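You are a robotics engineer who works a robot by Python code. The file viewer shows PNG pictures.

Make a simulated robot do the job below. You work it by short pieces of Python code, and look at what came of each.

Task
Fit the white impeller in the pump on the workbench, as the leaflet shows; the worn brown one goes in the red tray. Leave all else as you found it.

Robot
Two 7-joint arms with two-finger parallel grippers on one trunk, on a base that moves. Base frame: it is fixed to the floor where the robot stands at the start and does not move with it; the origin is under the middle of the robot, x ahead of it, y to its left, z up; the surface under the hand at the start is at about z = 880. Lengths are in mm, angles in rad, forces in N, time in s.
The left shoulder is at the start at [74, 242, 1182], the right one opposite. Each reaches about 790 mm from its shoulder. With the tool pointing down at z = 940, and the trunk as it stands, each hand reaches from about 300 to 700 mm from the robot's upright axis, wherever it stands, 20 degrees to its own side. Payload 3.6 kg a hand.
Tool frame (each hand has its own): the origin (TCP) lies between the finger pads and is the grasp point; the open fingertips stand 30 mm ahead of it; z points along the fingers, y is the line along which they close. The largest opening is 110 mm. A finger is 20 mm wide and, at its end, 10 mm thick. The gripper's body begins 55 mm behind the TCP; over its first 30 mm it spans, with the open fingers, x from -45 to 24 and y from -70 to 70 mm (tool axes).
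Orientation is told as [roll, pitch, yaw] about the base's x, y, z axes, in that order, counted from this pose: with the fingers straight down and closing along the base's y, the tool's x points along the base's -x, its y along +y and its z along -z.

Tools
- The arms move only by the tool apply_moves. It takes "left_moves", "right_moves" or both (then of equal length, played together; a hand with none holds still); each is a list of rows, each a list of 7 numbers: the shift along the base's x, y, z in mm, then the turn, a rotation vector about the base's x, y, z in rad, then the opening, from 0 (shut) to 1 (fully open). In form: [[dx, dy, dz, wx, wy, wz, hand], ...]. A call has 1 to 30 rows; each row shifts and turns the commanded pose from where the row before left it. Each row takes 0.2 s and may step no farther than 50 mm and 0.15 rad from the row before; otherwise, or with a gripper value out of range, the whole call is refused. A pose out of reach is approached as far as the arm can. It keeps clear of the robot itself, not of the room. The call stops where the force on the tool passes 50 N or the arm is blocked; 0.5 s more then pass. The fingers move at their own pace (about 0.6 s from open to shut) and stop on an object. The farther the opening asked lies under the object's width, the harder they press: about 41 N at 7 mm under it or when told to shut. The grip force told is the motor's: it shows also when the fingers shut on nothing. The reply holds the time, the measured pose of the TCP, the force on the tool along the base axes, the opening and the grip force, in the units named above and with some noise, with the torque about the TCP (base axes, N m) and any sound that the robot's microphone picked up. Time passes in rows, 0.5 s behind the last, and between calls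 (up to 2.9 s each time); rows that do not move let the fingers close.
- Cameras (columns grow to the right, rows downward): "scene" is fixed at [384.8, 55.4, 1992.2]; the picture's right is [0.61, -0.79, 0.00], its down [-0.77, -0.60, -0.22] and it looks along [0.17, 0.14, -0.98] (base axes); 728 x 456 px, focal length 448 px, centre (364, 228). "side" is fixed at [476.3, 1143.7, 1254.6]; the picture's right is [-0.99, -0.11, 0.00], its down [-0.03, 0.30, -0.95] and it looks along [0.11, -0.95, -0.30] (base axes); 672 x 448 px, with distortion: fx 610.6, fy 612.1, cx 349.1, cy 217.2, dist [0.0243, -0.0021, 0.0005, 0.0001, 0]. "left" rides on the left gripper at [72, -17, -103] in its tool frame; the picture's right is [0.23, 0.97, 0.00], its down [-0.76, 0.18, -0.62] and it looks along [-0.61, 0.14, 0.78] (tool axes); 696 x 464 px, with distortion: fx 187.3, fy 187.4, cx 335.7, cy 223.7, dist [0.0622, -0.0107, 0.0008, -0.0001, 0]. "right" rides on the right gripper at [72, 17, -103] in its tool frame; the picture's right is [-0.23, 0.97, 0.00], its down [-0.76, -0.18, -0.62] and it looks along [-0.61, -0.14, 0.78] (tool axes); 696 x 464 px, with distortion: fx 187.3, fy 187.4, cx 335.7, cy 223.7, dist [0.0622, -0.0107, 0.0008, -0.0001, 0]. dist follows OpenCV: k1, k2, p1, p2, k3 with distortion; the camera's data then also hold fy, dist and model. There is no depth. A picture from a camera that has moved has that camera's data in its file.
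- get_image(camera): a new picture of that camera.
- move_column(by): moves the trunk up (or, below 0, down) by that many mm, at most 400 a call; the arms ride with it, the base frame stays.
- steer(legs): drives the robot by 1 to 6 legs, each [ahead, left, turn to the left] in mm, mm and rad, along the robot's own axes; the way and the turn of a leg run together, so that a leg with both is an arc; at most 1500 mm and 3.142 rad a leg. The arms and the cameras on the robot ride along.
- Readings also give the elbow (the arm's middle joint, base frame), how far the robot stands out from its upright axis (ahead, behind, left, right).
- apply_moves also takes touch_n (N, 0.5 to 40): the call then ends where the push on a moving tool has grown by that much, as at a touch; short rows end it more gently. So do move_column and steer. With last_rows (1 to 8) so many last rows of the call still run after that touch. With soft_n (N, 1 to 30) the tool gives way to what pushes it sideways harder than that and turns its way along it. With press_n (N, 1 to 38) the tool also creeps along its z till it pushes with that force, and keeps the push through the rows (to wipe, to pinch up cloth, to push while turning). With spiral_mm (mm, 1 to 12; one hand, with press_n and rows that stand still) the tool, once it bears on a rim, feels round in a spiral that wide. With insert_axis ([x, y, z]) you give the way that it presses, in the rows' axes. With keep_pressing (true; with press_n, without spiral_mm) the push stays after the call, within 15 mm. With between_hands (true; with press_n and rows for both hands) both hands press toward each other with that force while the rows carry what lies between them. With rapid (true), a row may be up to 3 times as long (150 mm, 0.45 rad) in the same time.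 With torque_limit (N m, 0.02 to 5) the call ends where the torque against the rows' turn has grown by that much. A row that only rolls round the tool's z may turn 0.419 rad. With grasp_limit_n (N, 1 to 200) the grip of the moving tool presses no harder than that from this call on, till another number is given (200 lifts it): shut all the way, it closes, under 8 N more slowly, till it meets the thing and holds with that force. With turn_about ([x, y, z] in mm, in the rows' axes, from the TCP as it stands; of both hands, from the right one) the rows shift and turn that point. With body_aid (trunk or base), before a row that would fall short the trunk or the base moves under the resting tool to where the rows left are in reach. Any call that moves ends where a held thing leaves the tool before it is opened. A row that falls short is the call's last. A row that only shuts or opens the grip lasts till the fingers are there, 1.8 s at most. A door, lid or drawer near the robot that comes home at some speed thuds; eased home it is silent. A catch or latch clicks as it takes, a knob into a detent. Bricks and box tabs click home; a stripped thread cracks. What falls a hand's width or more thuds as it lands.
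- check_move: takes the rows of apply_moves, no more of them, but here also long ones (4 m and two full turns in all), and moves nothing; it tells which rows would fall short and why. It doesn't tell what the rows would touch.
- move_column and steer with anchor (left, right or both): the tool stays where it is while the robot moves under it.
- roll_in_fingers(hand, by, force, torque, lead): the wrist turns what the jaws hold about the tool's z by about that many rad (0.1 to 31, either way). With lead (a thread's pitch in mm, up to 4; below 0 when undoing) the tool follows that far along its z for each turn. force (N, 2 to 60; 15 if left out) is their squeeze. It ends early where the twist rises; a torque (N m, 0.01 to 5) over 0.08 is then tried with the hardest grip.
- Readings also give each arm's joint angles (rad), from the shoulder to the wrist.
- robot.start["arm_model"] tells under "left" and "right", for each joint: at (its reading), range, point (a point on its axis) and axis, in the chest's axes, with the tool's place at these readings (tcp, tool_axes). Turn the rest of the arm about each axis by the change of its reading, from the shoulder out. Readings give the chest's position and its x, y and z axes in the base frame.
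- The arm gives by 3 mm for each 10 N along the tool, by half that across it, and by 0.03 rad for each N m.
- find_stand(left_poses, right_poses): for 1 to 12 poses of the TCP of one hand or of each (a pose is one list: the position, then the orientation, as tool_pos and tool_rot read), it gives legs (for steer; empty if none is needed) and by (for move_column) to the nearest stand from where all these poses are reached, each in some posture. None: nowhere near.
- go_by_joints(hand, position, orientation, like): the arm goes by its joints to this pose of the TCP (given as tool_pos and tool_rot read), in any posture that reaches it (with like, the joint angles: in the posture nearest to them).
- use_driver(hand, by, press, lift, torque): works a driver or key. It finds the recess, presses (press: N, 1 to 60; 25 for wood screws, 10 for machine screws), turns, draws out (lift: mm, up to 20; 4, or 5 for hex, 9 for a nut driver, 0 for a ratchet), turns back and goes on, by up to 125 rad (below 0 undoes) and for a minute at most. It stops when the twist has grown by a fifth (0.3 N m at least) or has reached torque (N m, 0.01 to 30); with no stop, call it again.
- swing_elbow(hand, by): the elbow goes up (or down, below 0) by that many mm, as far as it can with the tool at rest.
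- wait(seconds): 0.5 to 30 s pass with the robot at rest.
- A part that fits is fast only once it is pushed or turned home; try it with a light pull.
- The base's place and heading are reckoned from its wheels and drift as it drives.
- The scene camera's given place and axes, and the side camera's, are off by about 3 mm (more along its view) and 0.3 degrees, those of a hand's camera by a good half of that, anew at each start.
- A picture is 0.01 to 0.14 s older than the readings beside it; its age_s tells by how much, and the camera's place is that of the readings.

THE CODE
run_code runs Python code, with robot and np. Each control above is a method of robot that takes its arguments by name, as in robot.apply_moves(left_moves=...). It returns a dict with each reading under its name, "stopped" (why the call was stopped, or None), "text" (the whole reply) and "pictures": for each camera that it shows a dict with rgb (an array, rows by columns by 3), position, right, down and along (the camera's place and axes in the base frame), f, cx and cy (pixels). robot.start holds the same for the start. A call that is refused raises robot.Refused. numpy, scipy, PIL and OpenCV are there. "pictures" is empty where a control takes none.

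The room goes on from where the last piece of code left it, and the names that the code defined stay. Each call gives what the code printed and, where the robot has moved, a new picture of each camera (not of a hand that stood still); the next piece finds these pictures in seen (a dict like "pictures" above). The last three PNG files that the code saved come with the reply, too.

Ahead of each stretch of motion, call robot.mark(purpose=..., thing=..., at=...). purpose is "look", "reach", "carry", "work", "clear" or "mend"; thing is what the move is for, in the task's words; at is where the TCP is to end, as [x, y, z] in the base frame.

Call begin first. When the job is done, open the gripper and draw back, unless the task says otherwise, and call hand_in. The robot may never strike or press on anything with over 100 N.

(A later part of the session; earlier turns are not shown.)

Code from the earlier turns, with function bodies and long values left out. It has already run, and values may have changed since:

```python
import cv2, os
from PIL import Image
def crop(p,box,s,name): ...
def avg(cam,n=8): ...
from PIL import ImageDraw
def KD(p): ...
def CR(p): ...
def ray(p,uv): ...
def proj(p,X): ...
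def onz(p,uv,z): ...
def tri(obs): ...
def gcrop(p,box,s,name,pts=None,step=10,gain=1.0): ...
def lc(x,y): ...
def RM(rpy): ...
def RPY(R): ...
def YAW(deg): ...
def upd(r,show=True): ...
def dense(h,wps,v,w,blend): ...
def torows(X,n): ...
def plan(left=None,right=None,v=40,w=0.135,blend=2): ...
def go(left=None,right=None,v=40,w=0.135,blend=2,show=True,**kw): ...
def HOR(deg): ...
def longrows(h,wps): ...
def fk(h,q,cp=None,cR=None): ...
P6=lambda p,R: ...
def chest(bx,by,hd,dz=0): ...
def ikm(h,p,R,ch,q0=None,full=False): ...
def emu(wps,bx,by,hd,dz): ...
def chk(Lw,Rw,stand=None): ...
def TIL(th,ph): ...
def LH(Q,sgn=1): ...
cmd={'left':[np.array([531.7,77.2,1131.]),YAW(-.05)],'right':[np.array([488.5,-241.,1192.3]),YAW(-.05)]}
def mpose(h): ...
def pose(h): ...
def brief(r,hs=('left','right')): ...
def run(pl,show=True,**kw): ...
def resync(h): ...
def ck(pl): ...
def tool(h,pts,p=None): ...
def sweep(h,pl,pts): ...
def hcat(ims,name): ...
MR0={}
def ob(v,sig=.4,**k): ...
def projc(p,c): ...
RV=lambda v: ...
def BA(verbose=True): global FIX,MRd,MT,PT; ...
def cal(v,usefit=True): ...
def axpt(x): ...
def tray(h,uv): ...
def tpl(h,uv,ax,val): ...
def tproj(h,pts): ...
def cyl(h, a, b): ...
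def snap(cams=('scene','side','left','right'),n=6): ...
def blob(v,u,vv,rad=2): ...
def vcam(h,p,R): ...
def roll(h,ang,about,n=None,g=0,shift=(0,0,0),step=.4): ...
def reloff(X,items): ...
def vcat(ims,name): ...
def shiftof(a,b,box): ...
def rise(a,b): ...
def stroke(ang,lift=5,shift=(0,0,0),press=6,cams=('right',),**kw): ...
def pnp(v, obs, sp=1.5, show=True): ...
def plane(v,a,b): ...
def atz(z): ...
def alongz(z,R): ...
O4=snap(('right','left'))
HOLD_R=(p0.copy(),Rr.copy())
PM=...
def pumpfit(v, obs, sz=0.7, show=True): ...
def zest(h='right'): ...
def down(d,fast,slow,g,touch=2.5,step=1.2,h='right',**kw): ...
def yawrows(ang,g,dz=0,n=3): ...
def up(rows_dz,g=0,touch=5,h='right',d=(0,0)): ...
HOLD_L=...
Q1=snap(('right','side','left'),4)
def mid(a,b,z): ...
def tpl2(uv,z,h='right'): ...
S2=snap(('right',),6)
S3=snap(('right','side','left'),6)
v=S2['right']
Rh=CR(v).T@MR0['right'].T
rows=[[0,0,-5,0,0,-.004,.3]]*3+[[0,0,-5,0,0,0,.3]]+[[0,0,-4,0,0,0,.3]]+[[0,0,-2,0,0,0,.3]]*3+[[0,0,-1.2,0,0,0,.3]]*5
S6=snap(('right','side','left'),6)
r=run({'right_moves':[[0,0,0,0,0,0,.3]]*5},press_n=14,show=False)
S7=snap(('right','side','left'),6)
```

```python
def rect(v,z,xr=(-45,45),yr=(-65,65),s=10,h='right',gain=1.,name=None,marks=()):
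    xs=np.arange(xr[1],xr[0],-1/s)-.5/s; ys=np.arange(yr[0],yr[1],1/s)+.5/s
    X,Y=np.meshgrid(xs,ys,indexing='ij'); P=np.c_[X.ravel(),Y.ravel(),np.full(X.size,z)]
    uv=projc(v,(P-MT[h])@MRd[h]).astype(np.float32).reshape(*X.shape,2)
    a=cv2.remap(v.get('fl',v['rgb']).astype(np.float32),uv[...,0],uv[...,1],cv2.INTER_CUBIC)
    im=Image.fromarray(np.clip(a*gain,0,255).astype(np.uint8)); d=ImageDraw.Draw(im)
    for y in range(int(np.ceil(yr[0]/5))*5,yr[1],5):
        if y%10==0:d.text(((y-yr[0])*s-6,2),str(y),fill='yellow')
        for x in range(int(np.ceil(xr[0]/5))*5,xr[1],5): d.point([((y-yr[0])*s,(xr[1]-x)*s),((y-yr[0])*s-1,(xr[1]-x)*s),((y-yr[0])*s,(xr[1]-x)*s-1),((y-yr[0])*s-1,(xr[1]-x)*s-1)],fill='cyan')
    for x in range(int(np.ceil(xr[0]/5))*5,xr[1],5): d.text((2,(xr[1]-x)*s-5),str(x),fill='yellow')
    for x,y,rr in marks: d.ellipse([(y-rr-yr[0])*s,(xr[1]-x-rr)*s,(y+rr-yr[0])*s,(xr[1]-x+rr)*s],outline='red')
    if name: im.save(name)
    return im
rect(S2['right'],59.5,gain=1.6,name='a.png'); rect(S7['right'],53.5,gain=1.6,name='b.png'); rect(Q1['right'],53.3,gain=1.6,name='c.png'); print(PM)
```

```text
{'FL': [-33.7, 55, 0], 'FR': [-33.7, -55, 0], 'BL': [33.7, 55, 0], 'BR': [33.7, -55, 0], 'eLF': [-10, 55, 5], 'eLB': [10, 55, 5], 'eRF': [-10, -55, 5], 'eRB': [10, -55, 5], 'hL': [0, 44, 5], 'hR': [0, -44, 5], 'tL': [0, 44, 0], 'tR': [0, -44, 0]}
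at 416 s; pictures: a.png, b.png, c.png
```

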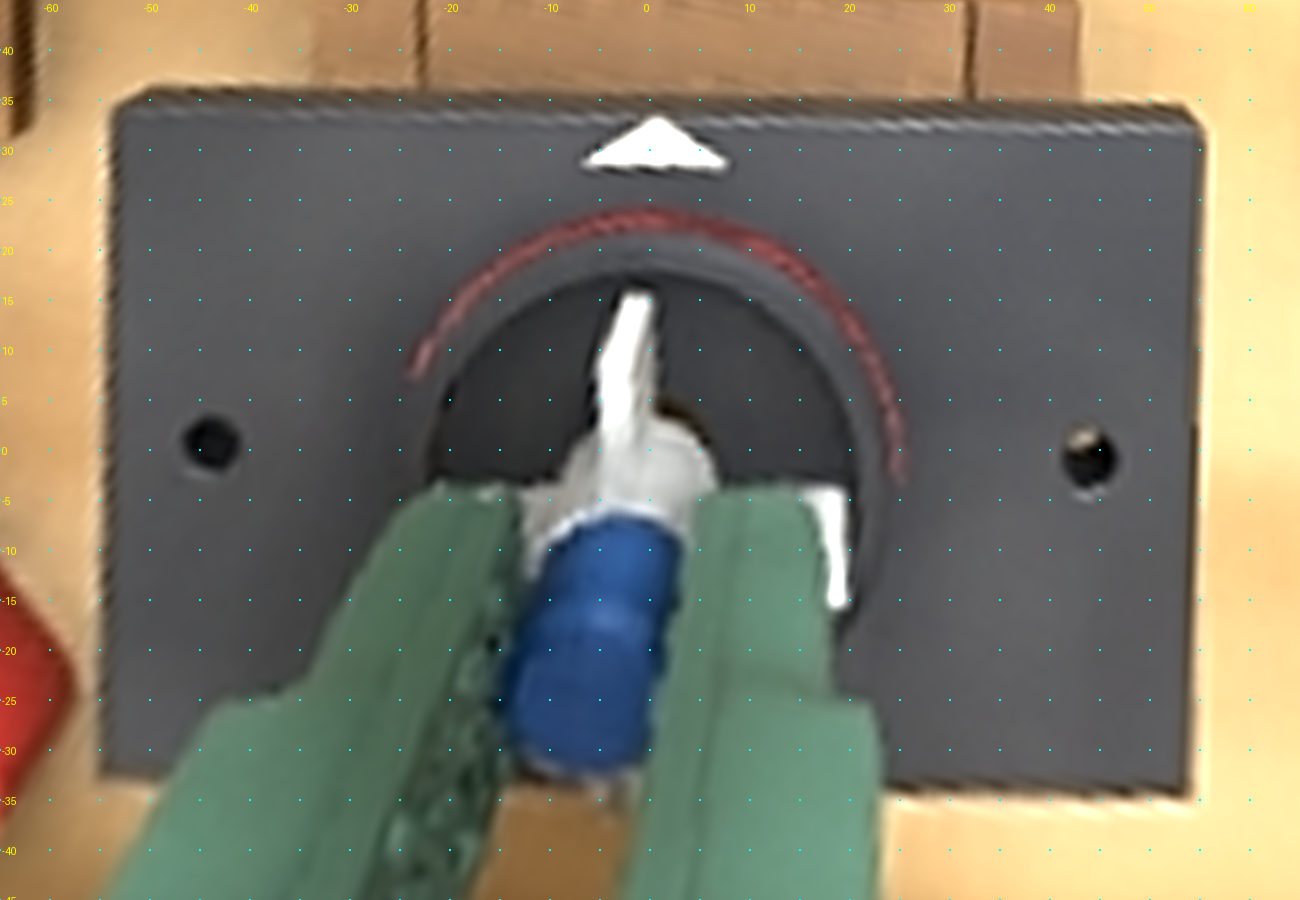

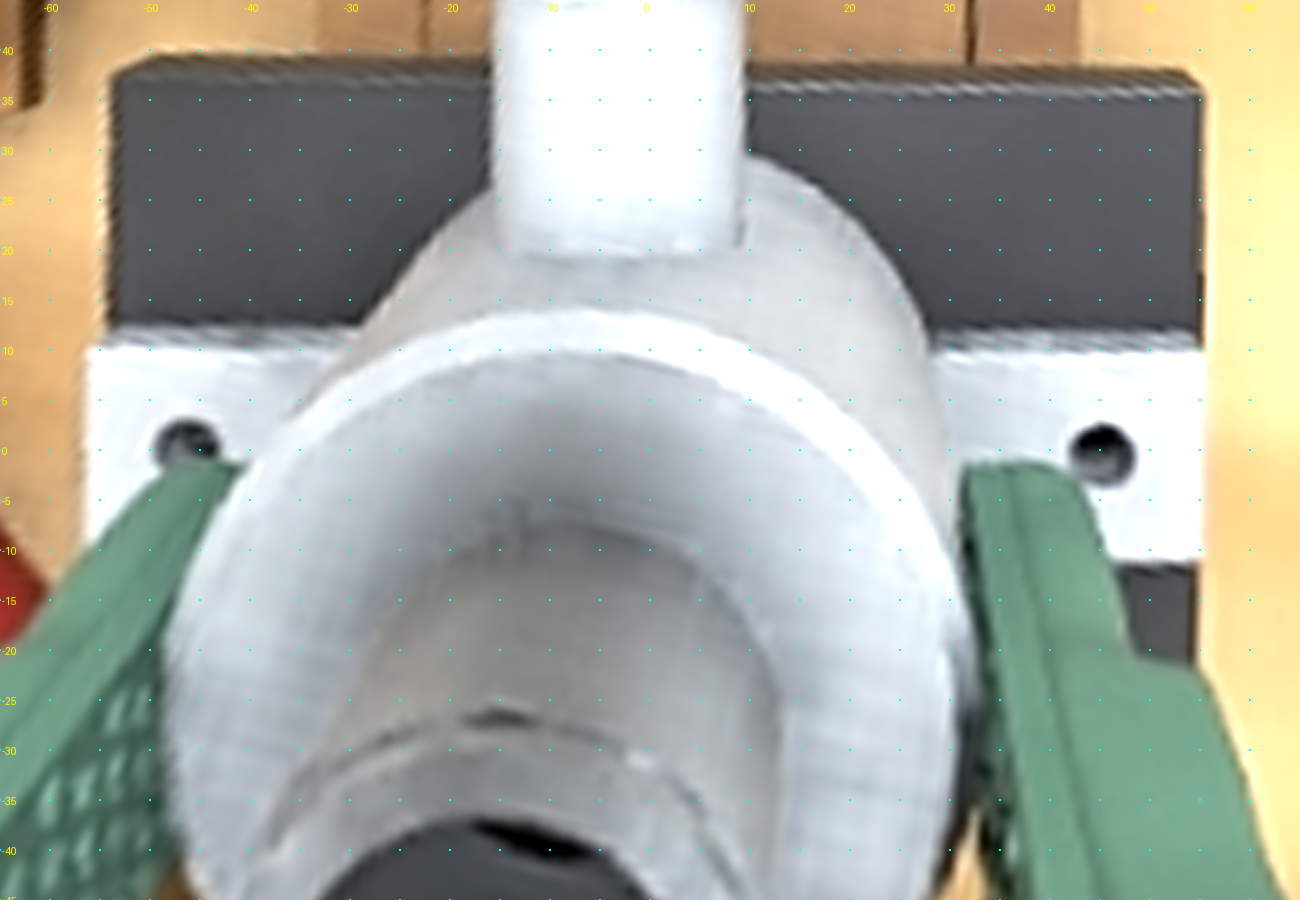

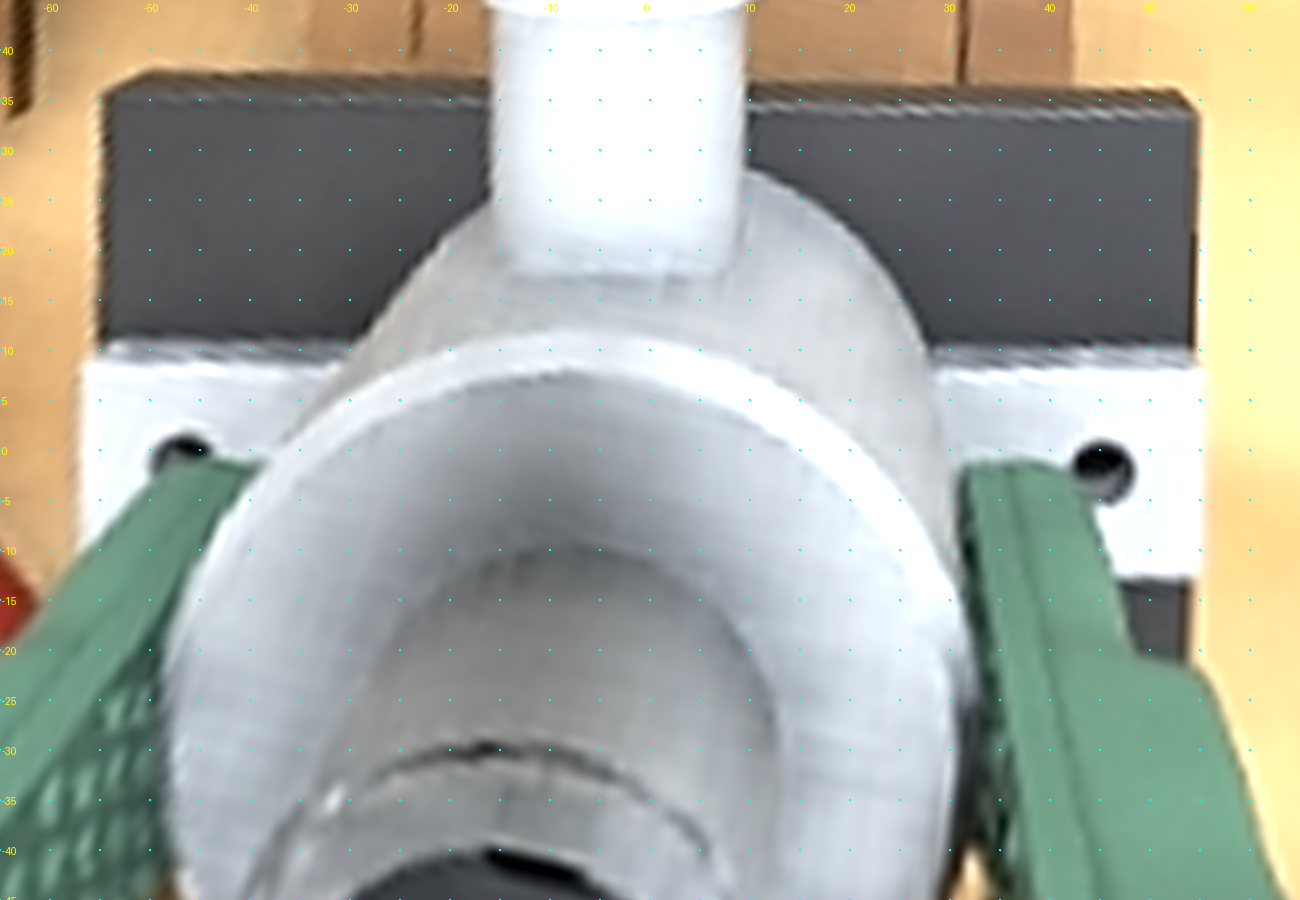

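```python
cmd['right'][0][2]=1007.4
r=run({'right_moves':[[-.3,.1,1.0,0,0,-.004,.3],[-.35,.15,0,0,0,-.004,.3],[0,0,0,0,0,0,.3]]},show=False); brief(r,['right'])
S8=snap(('right',),8); print(zest('right'))
rect(S8['right'],53.5,xr=(-20,45),gain=1.6,name='b.png')
hcat([gcrop(Q1['right'],(368,150,402,190),14,None,step=5),gcrop(S8['right'],(368,150,402,190),14,None,step=5)],'c.png')
```

```text
t 416.6 stopped: None
  right [523.6, -108.4, 1008.7] [-0.003, 0.005, -0.293] dcmd [-0.8 -1.3  0.3] [-0.001  0.006  0.01 ] F [2.1, -1.2, 11.3] T [-0.11, 0.09, 0.09] open 57.1 41.0 q [1.981, 0.532, -1.836, 1.904, -1.888, 1.651, -2.021]
  > right joints allow a turn about the tool's z of: [5.585, -1.047]
1008.6663643007848
at 417 s; pictures: scene, side, b.png, c.png
```

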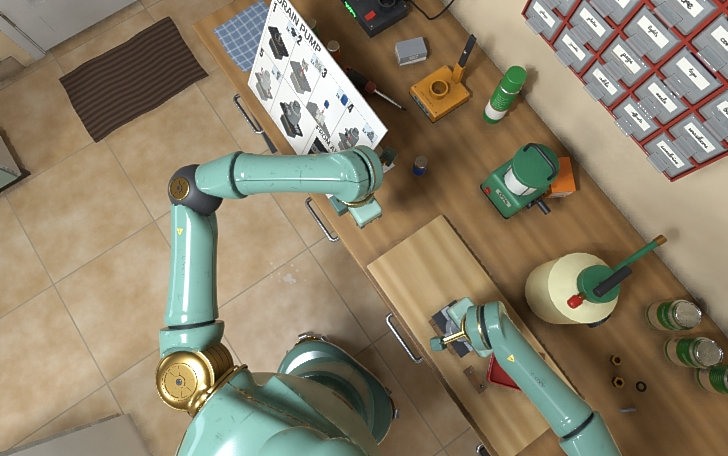

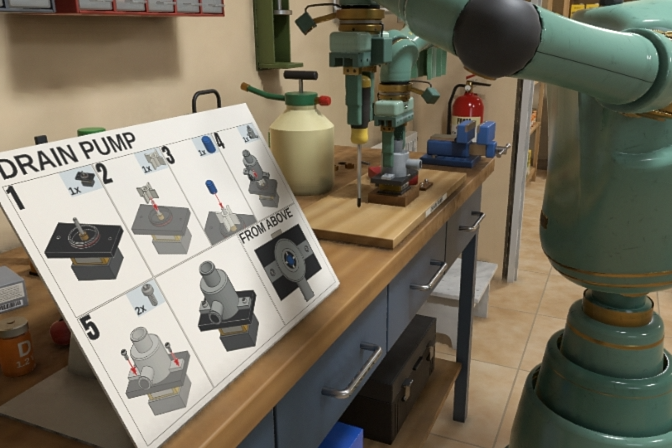

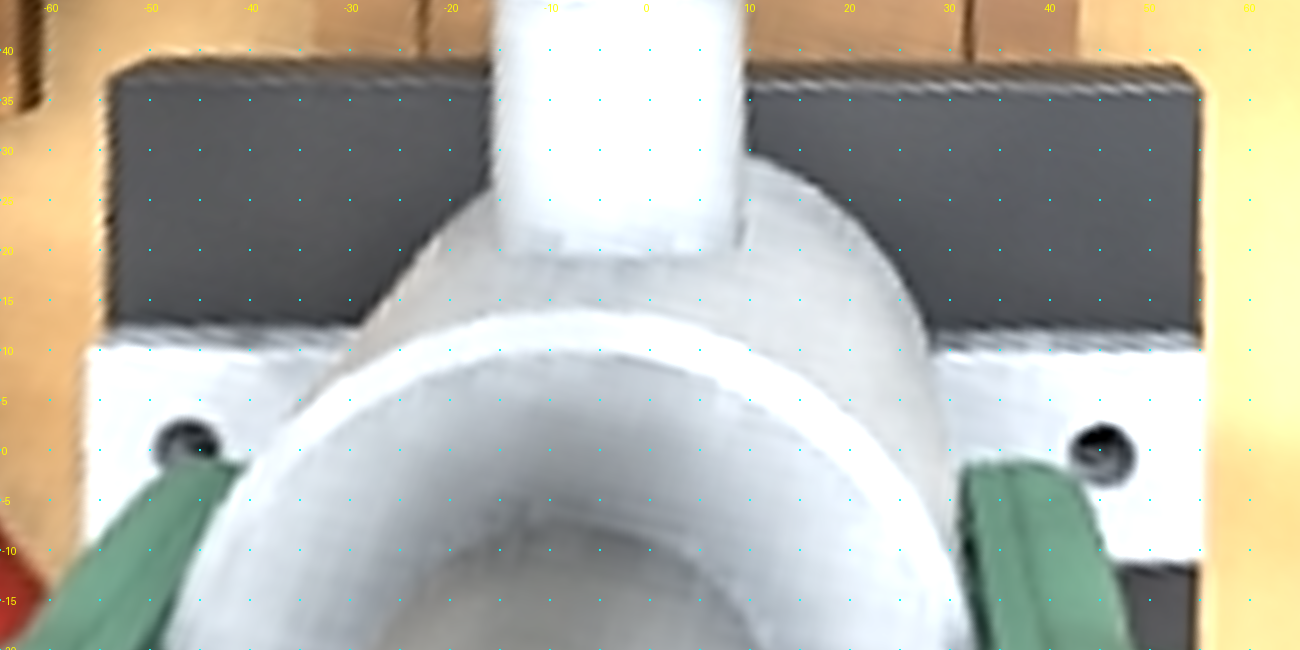

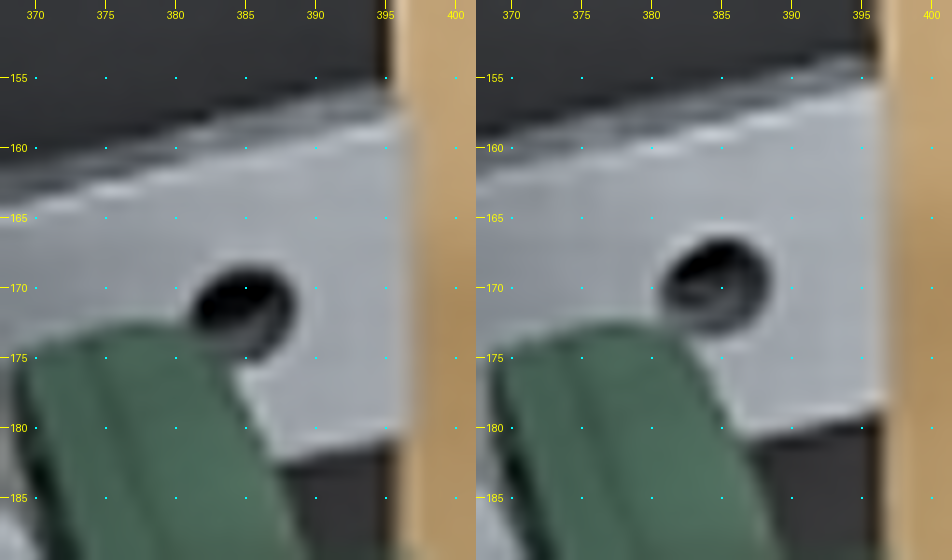

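```python
cmd['right'][0][2]=1005.2
r=run({'right_moves':[[0,0,1.7,0,0,0,.3],[-.15,.2,1.7,0,0,.002,.3]]},show=False); brief(r,['right'])
S8=snap(('right',),8); print(zest('right'))
rect(S8['right'],53.5,xr=(-20,45),gain=1.6,name='b.png')
hcat([gcrop(Q1['right'],(368,150,402,190),14,None,step=5),gcrop(S8['right'],(368,150,402,190),14,None,step=5)],'c.png')
```

```text
t 417.2 stopped: None
  right [523.3, -108.2, 1008.7] [-0.002, 0.006, -0.299] dcmd [-0.9 -1.3  0.1] [-0.     0.006  0.002] F [-0.2, 0.3, 3.9] T [-0.01, 0.05, 0.01] open 57.1 41.2 q [1.983, 0.534, -1.834, 1.908, -1.888, 1.651, -2.016]
  > right joints allow a turn about the tool's z of: [5.585, -1.047]
1008.7142880956546
at 417 s; pictures: scene, side, b.png, c.png
```

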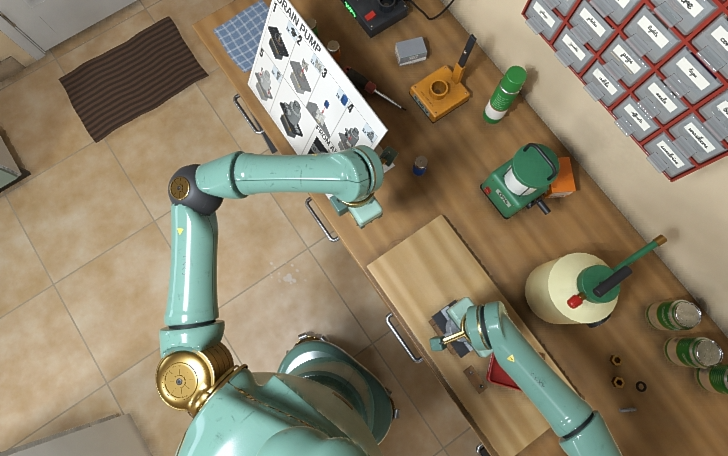

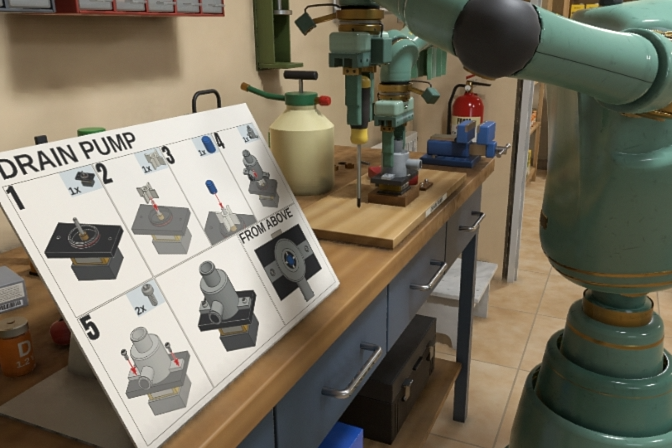

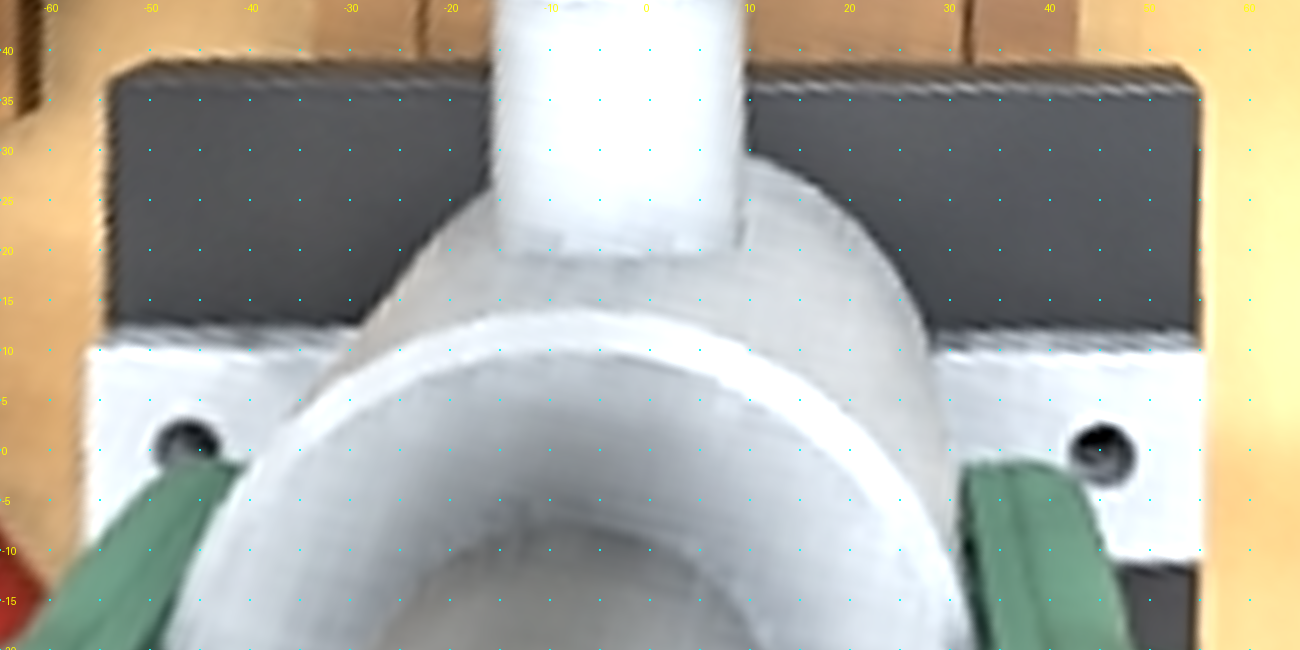

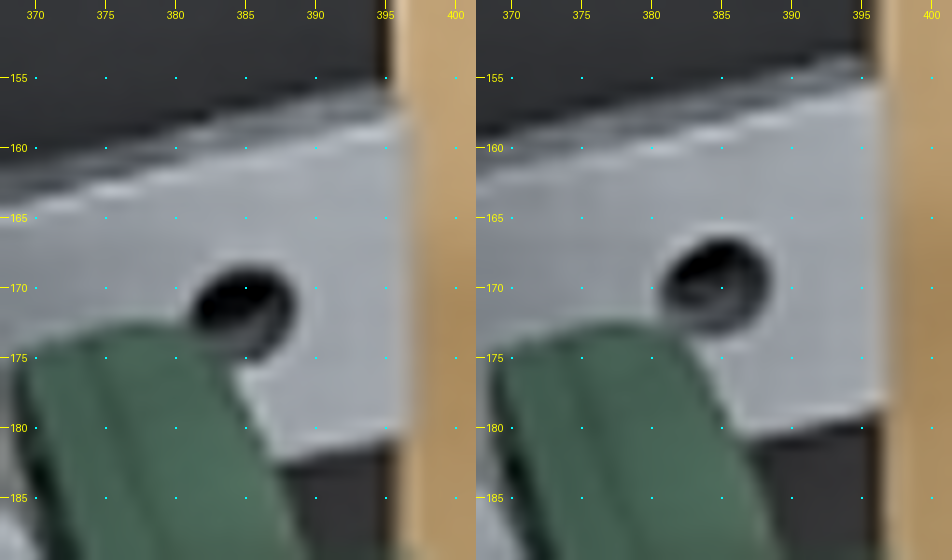

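```python
r=run({'right_moves':[[0,0,1.7,0,0,0,.3],[-.3,.09,0,0,0,0,.3],[-.3,.09,0,0,0,0,.3],[0,0,-.5,0,0,0,.3]]},show=False); brief(r,['right'])
S8=snap(('right',),8); print(zest('right'))
rect(S8['right'],53.5,xr=(-20,45),gain=1.6,name='b.png')
hcat([gcrop(Q1['right'],(368,150,402,190),14,None,step=5),gcrop(S8['right'],(368,150,402,190),14,None,step=5)],'c.png')
```

```text
t 418.1 stopped: None
  right [521.7, -108.8, 1008.2] [-0.002, 0.006, -0.299] dcmd [-1.9 -2.1 -1.6] [-0.     0.006  0.002] F [-0.1, 0.2, -0.7] T [-0.01, -0.05, 0.01] open 57.1 40.9 q [1.984, 0.534, -1.834, 1.911, -1.888, 1.653, -2.012]
  > right joints allow a turn about the tool's z of: [5.585, -1.047]
1009.2129530124971
at 418 s; pictures: scene, side, b.png, c.png
```

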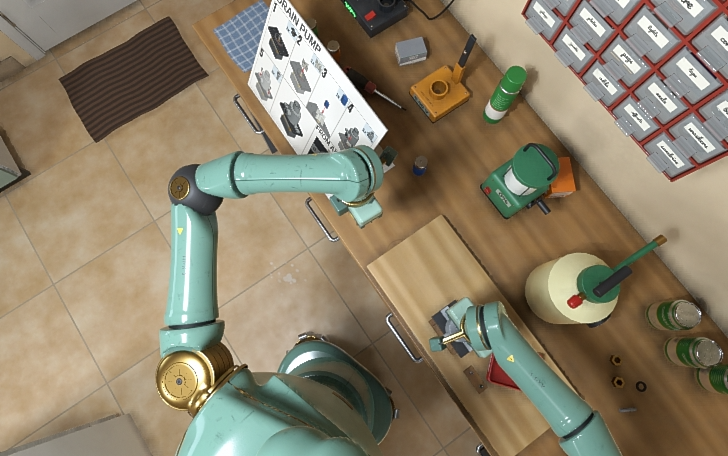

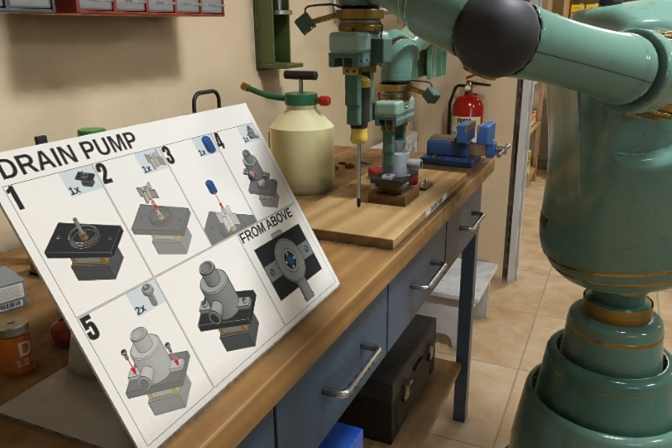

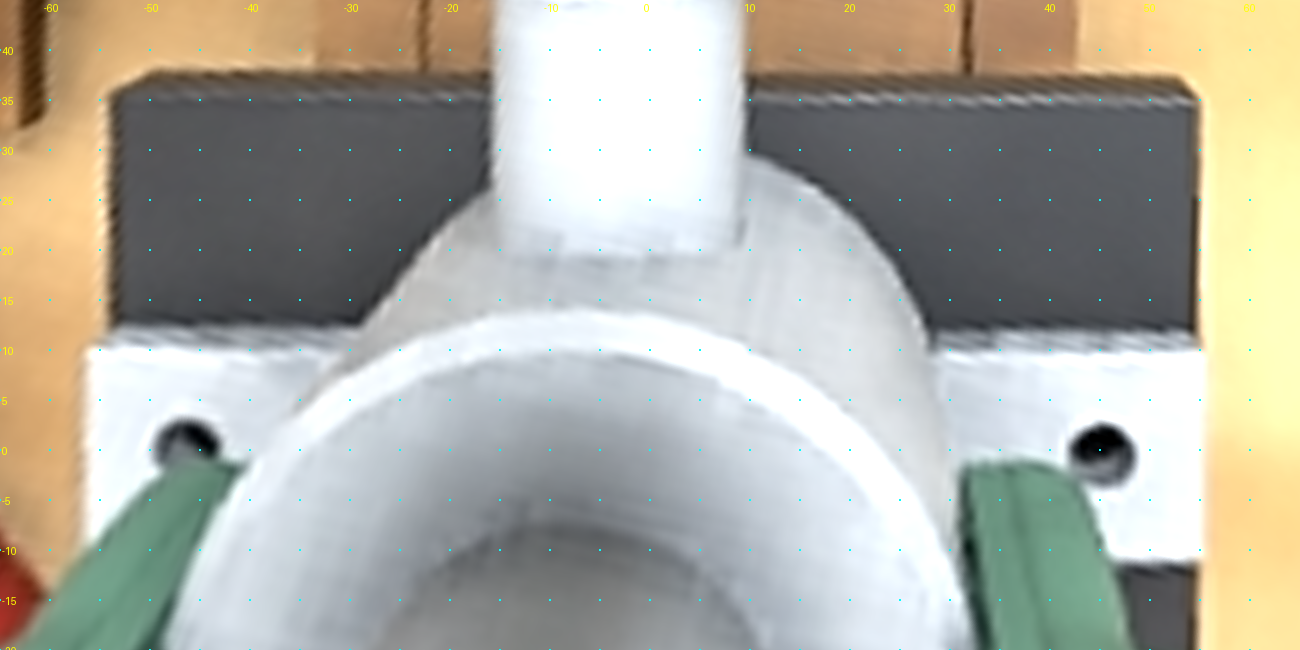

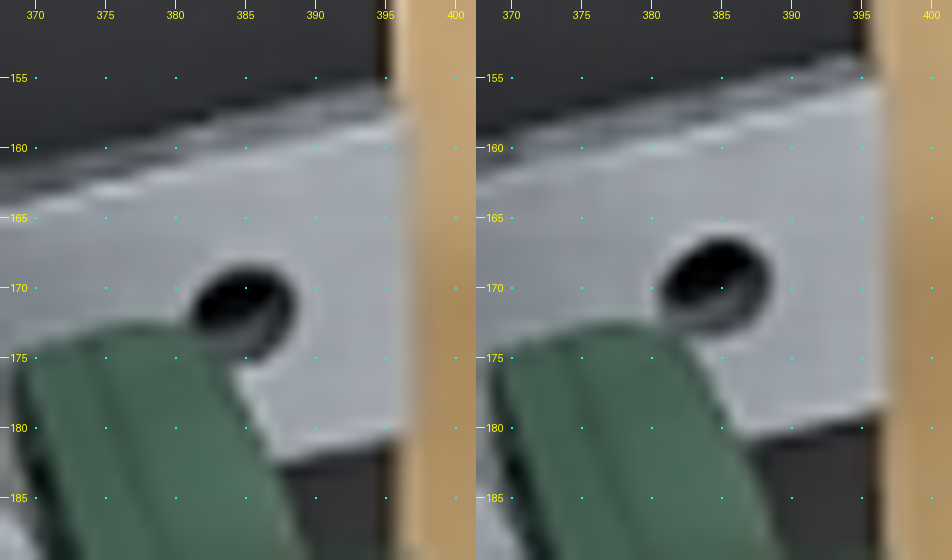

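```python
cmd['right'][0]+=np.array([-1.0,-.8,-.5])
p,R=pose('right')
robot.mark(purpose='clear',thing='pump cover',at=[522,-108,1064])
run({'right_moves':[[0,0,-.5,0,0,0,.3],[0,0,0,0,0,0,.64]]},show=False)
robot.mark(purpose='reach',thing='first cover screw',at=[462.9,-195.9,939])
pl=plan(right=[(p+[0,0,35],None,.64),(p+[-4,0,58],None,.6),([492,-150,1062],YAW(-46),.3),([462.9,-195.9,1020],YAW(-76),.14),([462.9,-195.9,955],YAW(-76),.14)],v=32)
r=run(pl,show=False); brief(r,['right'])
S9=snap(('right','side','left'),6)
gcrop(S9['right'],(305,150,365,210),14,'a.png',step=5,gain=1.2)
gcrop(S9['left'],(485,80,640,200),6,'c.png')
print(HOLD_L,HOLD_R)
```

```text
t 422.1 stopped: None
  right [462.2, -197.0, 953.6] [-0.001, 0.006, -1.327] dcmd [-0.7 -1.1 -1.4] [ 0.006  0.002 -0.001] F [0.2, 0.7, -1.1] T [-0.04, -0.02, 0.02] open 16.1 0.1 q [1.848, 0.883, -1.861, 2.234, -2.11, 1.635, -0.963]
  > right joints allow a turn about the tool's z of: [4.538, -2.094]
(array([ 462.91779149, -195.85189614,  938.99278984]), array([[-2.41921896e-01,  9.70295726e-01, -3.04922400e-16],
       [ 9.70295726e-01,  2.41921896e-01, -4.91172567e-16],
       [-3.73574255e-16,  4.41214729e-16, -1.00000000e+00]])) (array([ 452.8032463 , -228.77438153,  938.5       ]), array([[-9.39692621e-01,  3.42020143e-01, -4.31736410e-16],
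       [ 3.42020143e-01,  9.39692621e-01, -3.09708558e-16],
       [ 3.29013937e-16,  4.17211635e-16, -1.00000000e+00]]))
at 422 s; pictures: scene, right, side, a.png, c.png
```

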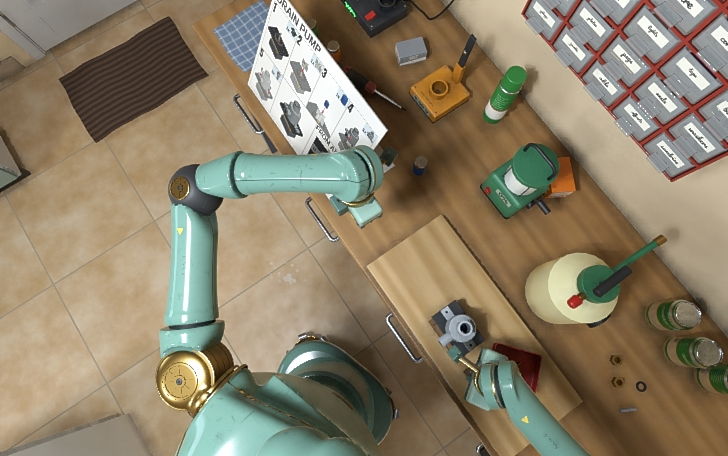

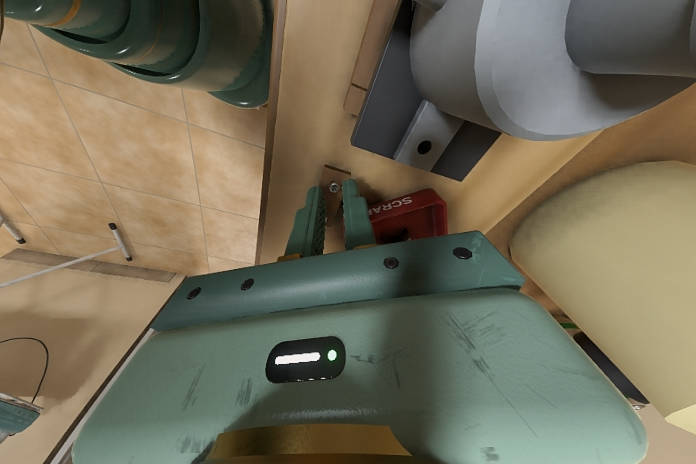

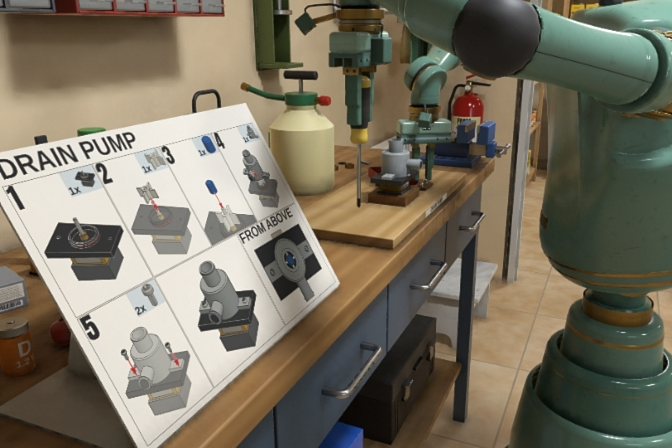

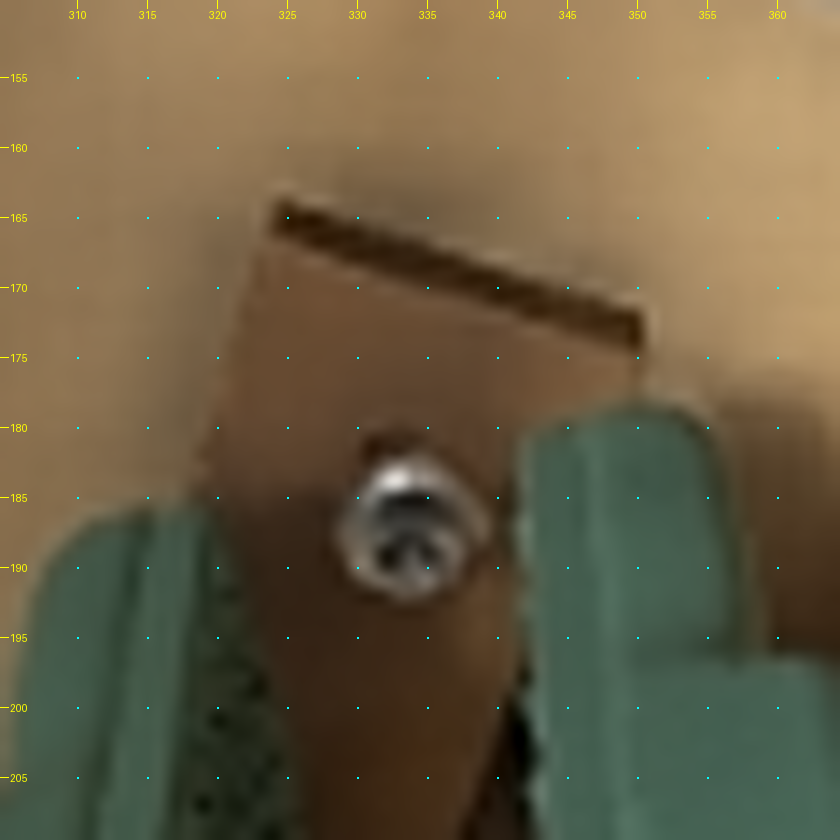

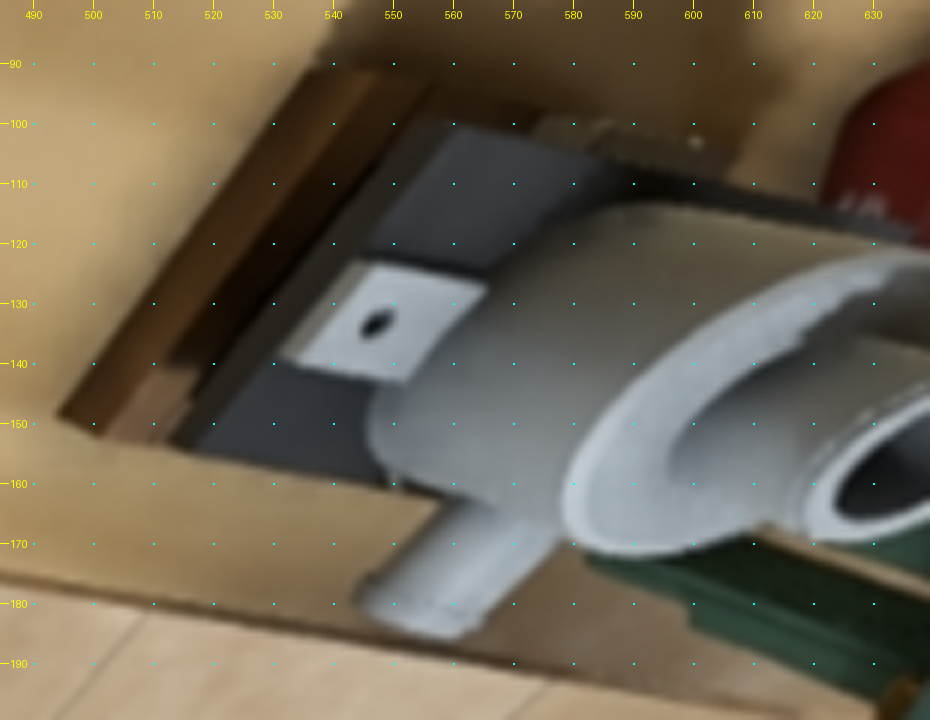

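```python
print(zest('right'))
for z in (40,42,44): print(z,tpl2((333.7,187.3),z).round(2))
print(tpl2((333.4,197),26).round(2),tpl2((333,189),36).round(2))
gcrop(S9['right'],(385,100,470,185),10,'a.png',gain=2.2)
for n in 'O1 O2 O3 O4 O5 O6 O7 O8 O9 P1 P2 P3 P4'.split():
    if n in globals() and isinstance(globals()[n],dict) and 'right' in globals()[n]:
        v=globals()[n]['right']; print(n,v['tcp']['right'][0].round(1),np.degrees(RPY(v['tcp']['right'][1])).round(1))
```

```text
954.0062633632397
40 [ 0.65  0.44 40.  ]
42 [-0.36  0.17 42.  ]
44 [-1.38 -0.09 44.  ]
[-0.39  0.06 26.  ] [ 1.32  0.04 36.  ]
O1 [ 535.5  -62.2 1012. ] [  -0.     0.  -107.4]
O2 [534.  -64.1 992.9] [  -0.     0.  -107.4]
O3 [534.  -64.1 994.4] [  -0.     0.  -107.4]
O4 [ 534.   -64.1 1006.4] [  -0.     0.  -107.4]
O5 [ 451.8 -229.9  952. ] [  0.   0. -20.]
O6 [ 452.8 -228.8  938.5] [  0.   0. -20.]
O7 [ 452.8 -228.8  952.8] [  0.   0. -20.]
O8 [ 509.2 -151.3 1008. ] [   0.    -0.  -106.2]
P1 [ 508.6 -149.5  991.2] [   0.    -0.  -106.2]
P2 [ 508.6 -149.5 1004.7] [   0.    -0.  -106.2]
P3 [ 462.4 -195.6  951. ] [  0.   0. -76.]
P4 [ 462.9 -195.9  953.3] [  0.   0. -76.]
at 422 s; pictures: a.png
```

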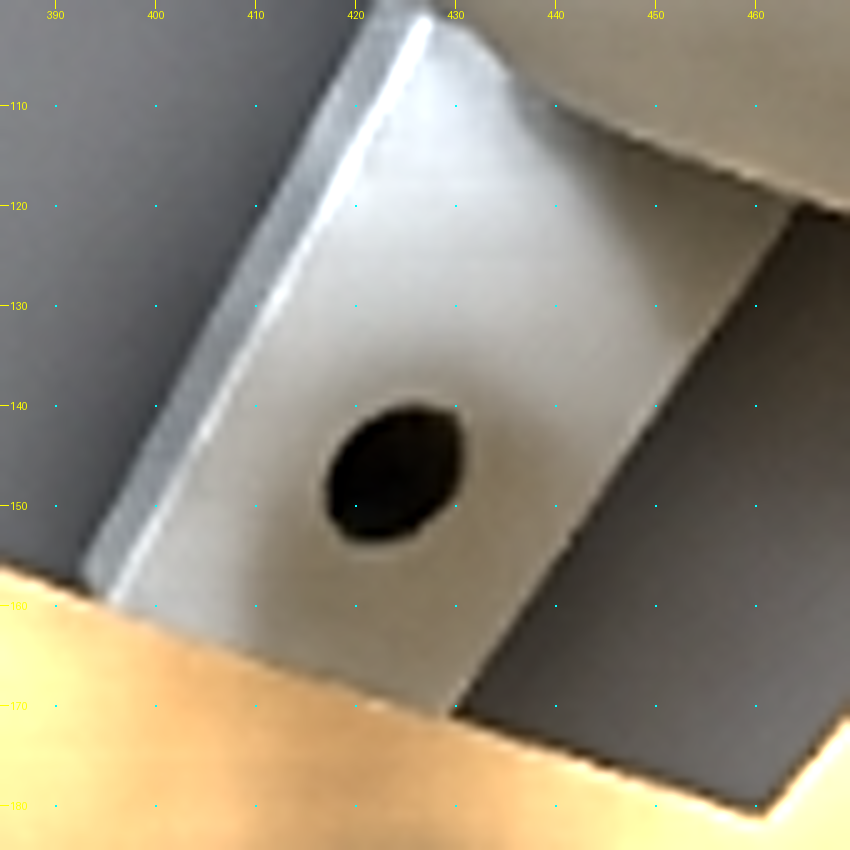

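```python
cmd['right'][0][2]-=.8
robot.mark(purpose='reach',thing='first cover screw',at=[463,-195.7,939])
r=down((.2,.2),12,3,.14,touch=2.5,step=1.0)
r=run({'right_moves':[[0,0,0,0,0,0,0]]},grasp_limit_n=25,show=False); brief(r,['right'])
T1=snap(('right',),6)
gcrop(T1['right'],(305,160,365,220),14,'a.png',step=5,gain=1.3)
```

```text
t 423.7 stopped: None
  right [463.7, -197.0, 939.6] [-0.001, 0.006, -1.325] dcmd [ 0.6 -1.3  0.4] [0.006 0.002 0.001] F [0.0, -0.5, -0.1] T [0.02, 0.01, -0.01] open 16.1 0.1 q [1.815, 0.876, -1.874, 2.224, -2.138, 1.607, -0.949]
  > right joints allow a turn about the tool's z of: [4.538, -2.269]
  z 939.2
t 424.2 stopped: None
  right [463.4, -196.7, 940.0] [-0.002, 0.006, -1.325] dcmd [ 0.3 -1.   0.8] [0.005 0.003 0.001] F [0.4, -0.8, 0.4] T [-0.01, -0.05, 0.01] open 8.1 15.2 q [1.815, 0.876, -1.874, 2.224, -2.138, 1.609, -0.949]
  > left_mean force: [0.22, -0.18, -0.67]
  > right_mean force: [0.19, -0.51, 0.49]
  > right joints allow a turn about the tool's z of: [4.538, -2.269]
at 424 s; pictures: scene, right, side, a.png
```

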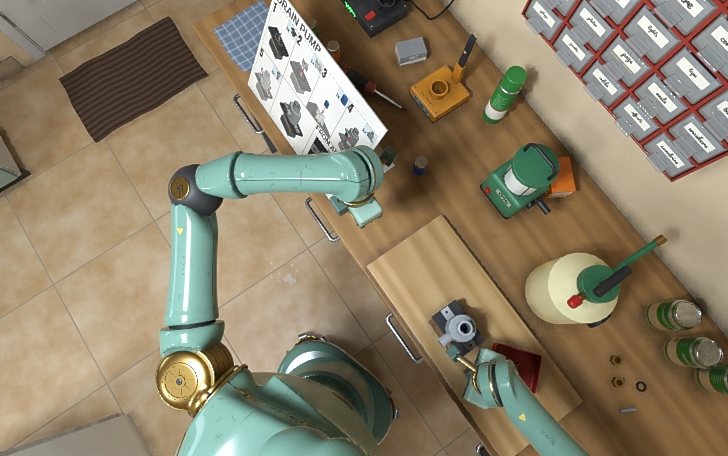

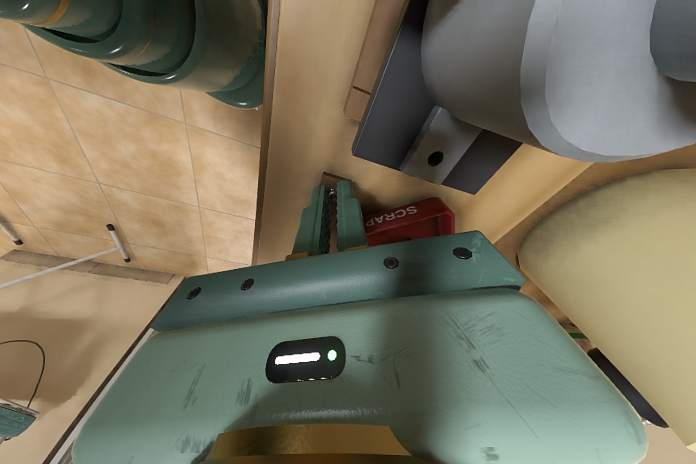

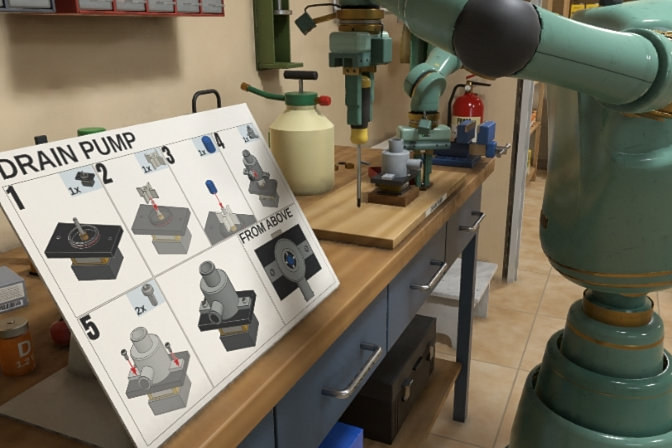

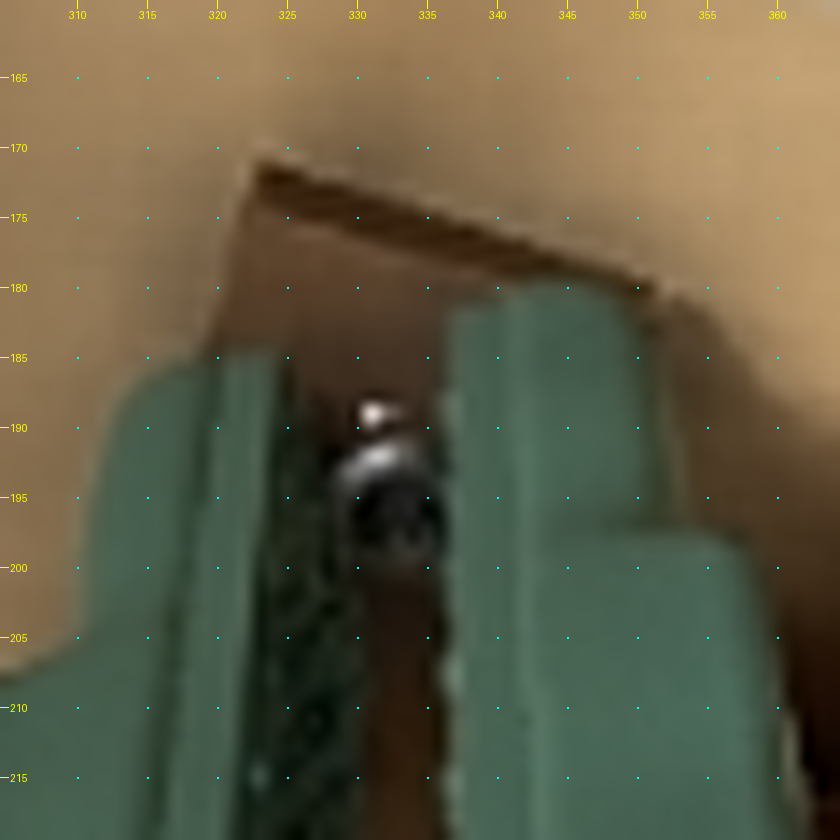

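```python
robot.mark(purpose='carry',thing='first cover screw',at=[534,-65,993])
p,R=pose('right')
pl=plan(right=[(p+[0,0,14],None,0),(p+[0,0,80],None,0),([478,-150,1066],YAW(-86),0),([505,-85,1072],YAW(-101),0),([534,-64.5,1055],YAW(-107),0),([534,-64.5,1003],YAW(-107),0)],v=30)
pl['right_moves']=[[0,0,2,0,0,0,0]]+pl['right_moves']; pl['right_moves'][2][2]-=2
r=run(pl,show=False); brief(r,['right'])
T2=snap(('right','side','left'),6); print(zest('right'))
hcat([gcrop(O4['right'],(305,160,365,215),11,None,step=5,gain=1.2),gcrop(T2['right'],(305,160,365,215),11,None,step=5,gain=1.2)],'a.png')
gcrop(T2['left'],(520,105,590,160),12,'c.png',step=5)
gcrop(T2['side'],(372,155,402,185),24,'b.png',step=5)
```

```text
t 427.4 stopped: None
  right [532.2, -64.6, 1001.6] [-0.002, 0.005, -1.863] dcmd [-1.8 -0.1 -1.4] [0.005 0.    0.005] F [0.0, -0.3, 1.3] T [0.03, 0.0, -0.03] open 7.9 31.5 q [1.855, 0.414, -1.703, 1.801, -2.011, 1.759, -0.449]
  > right joints allow a turn about the tool's z of: [3.84, -2.618]
1002.2447549926104
at 427 s; pictures: scene, right, side, a.png, c.png, b.png
```

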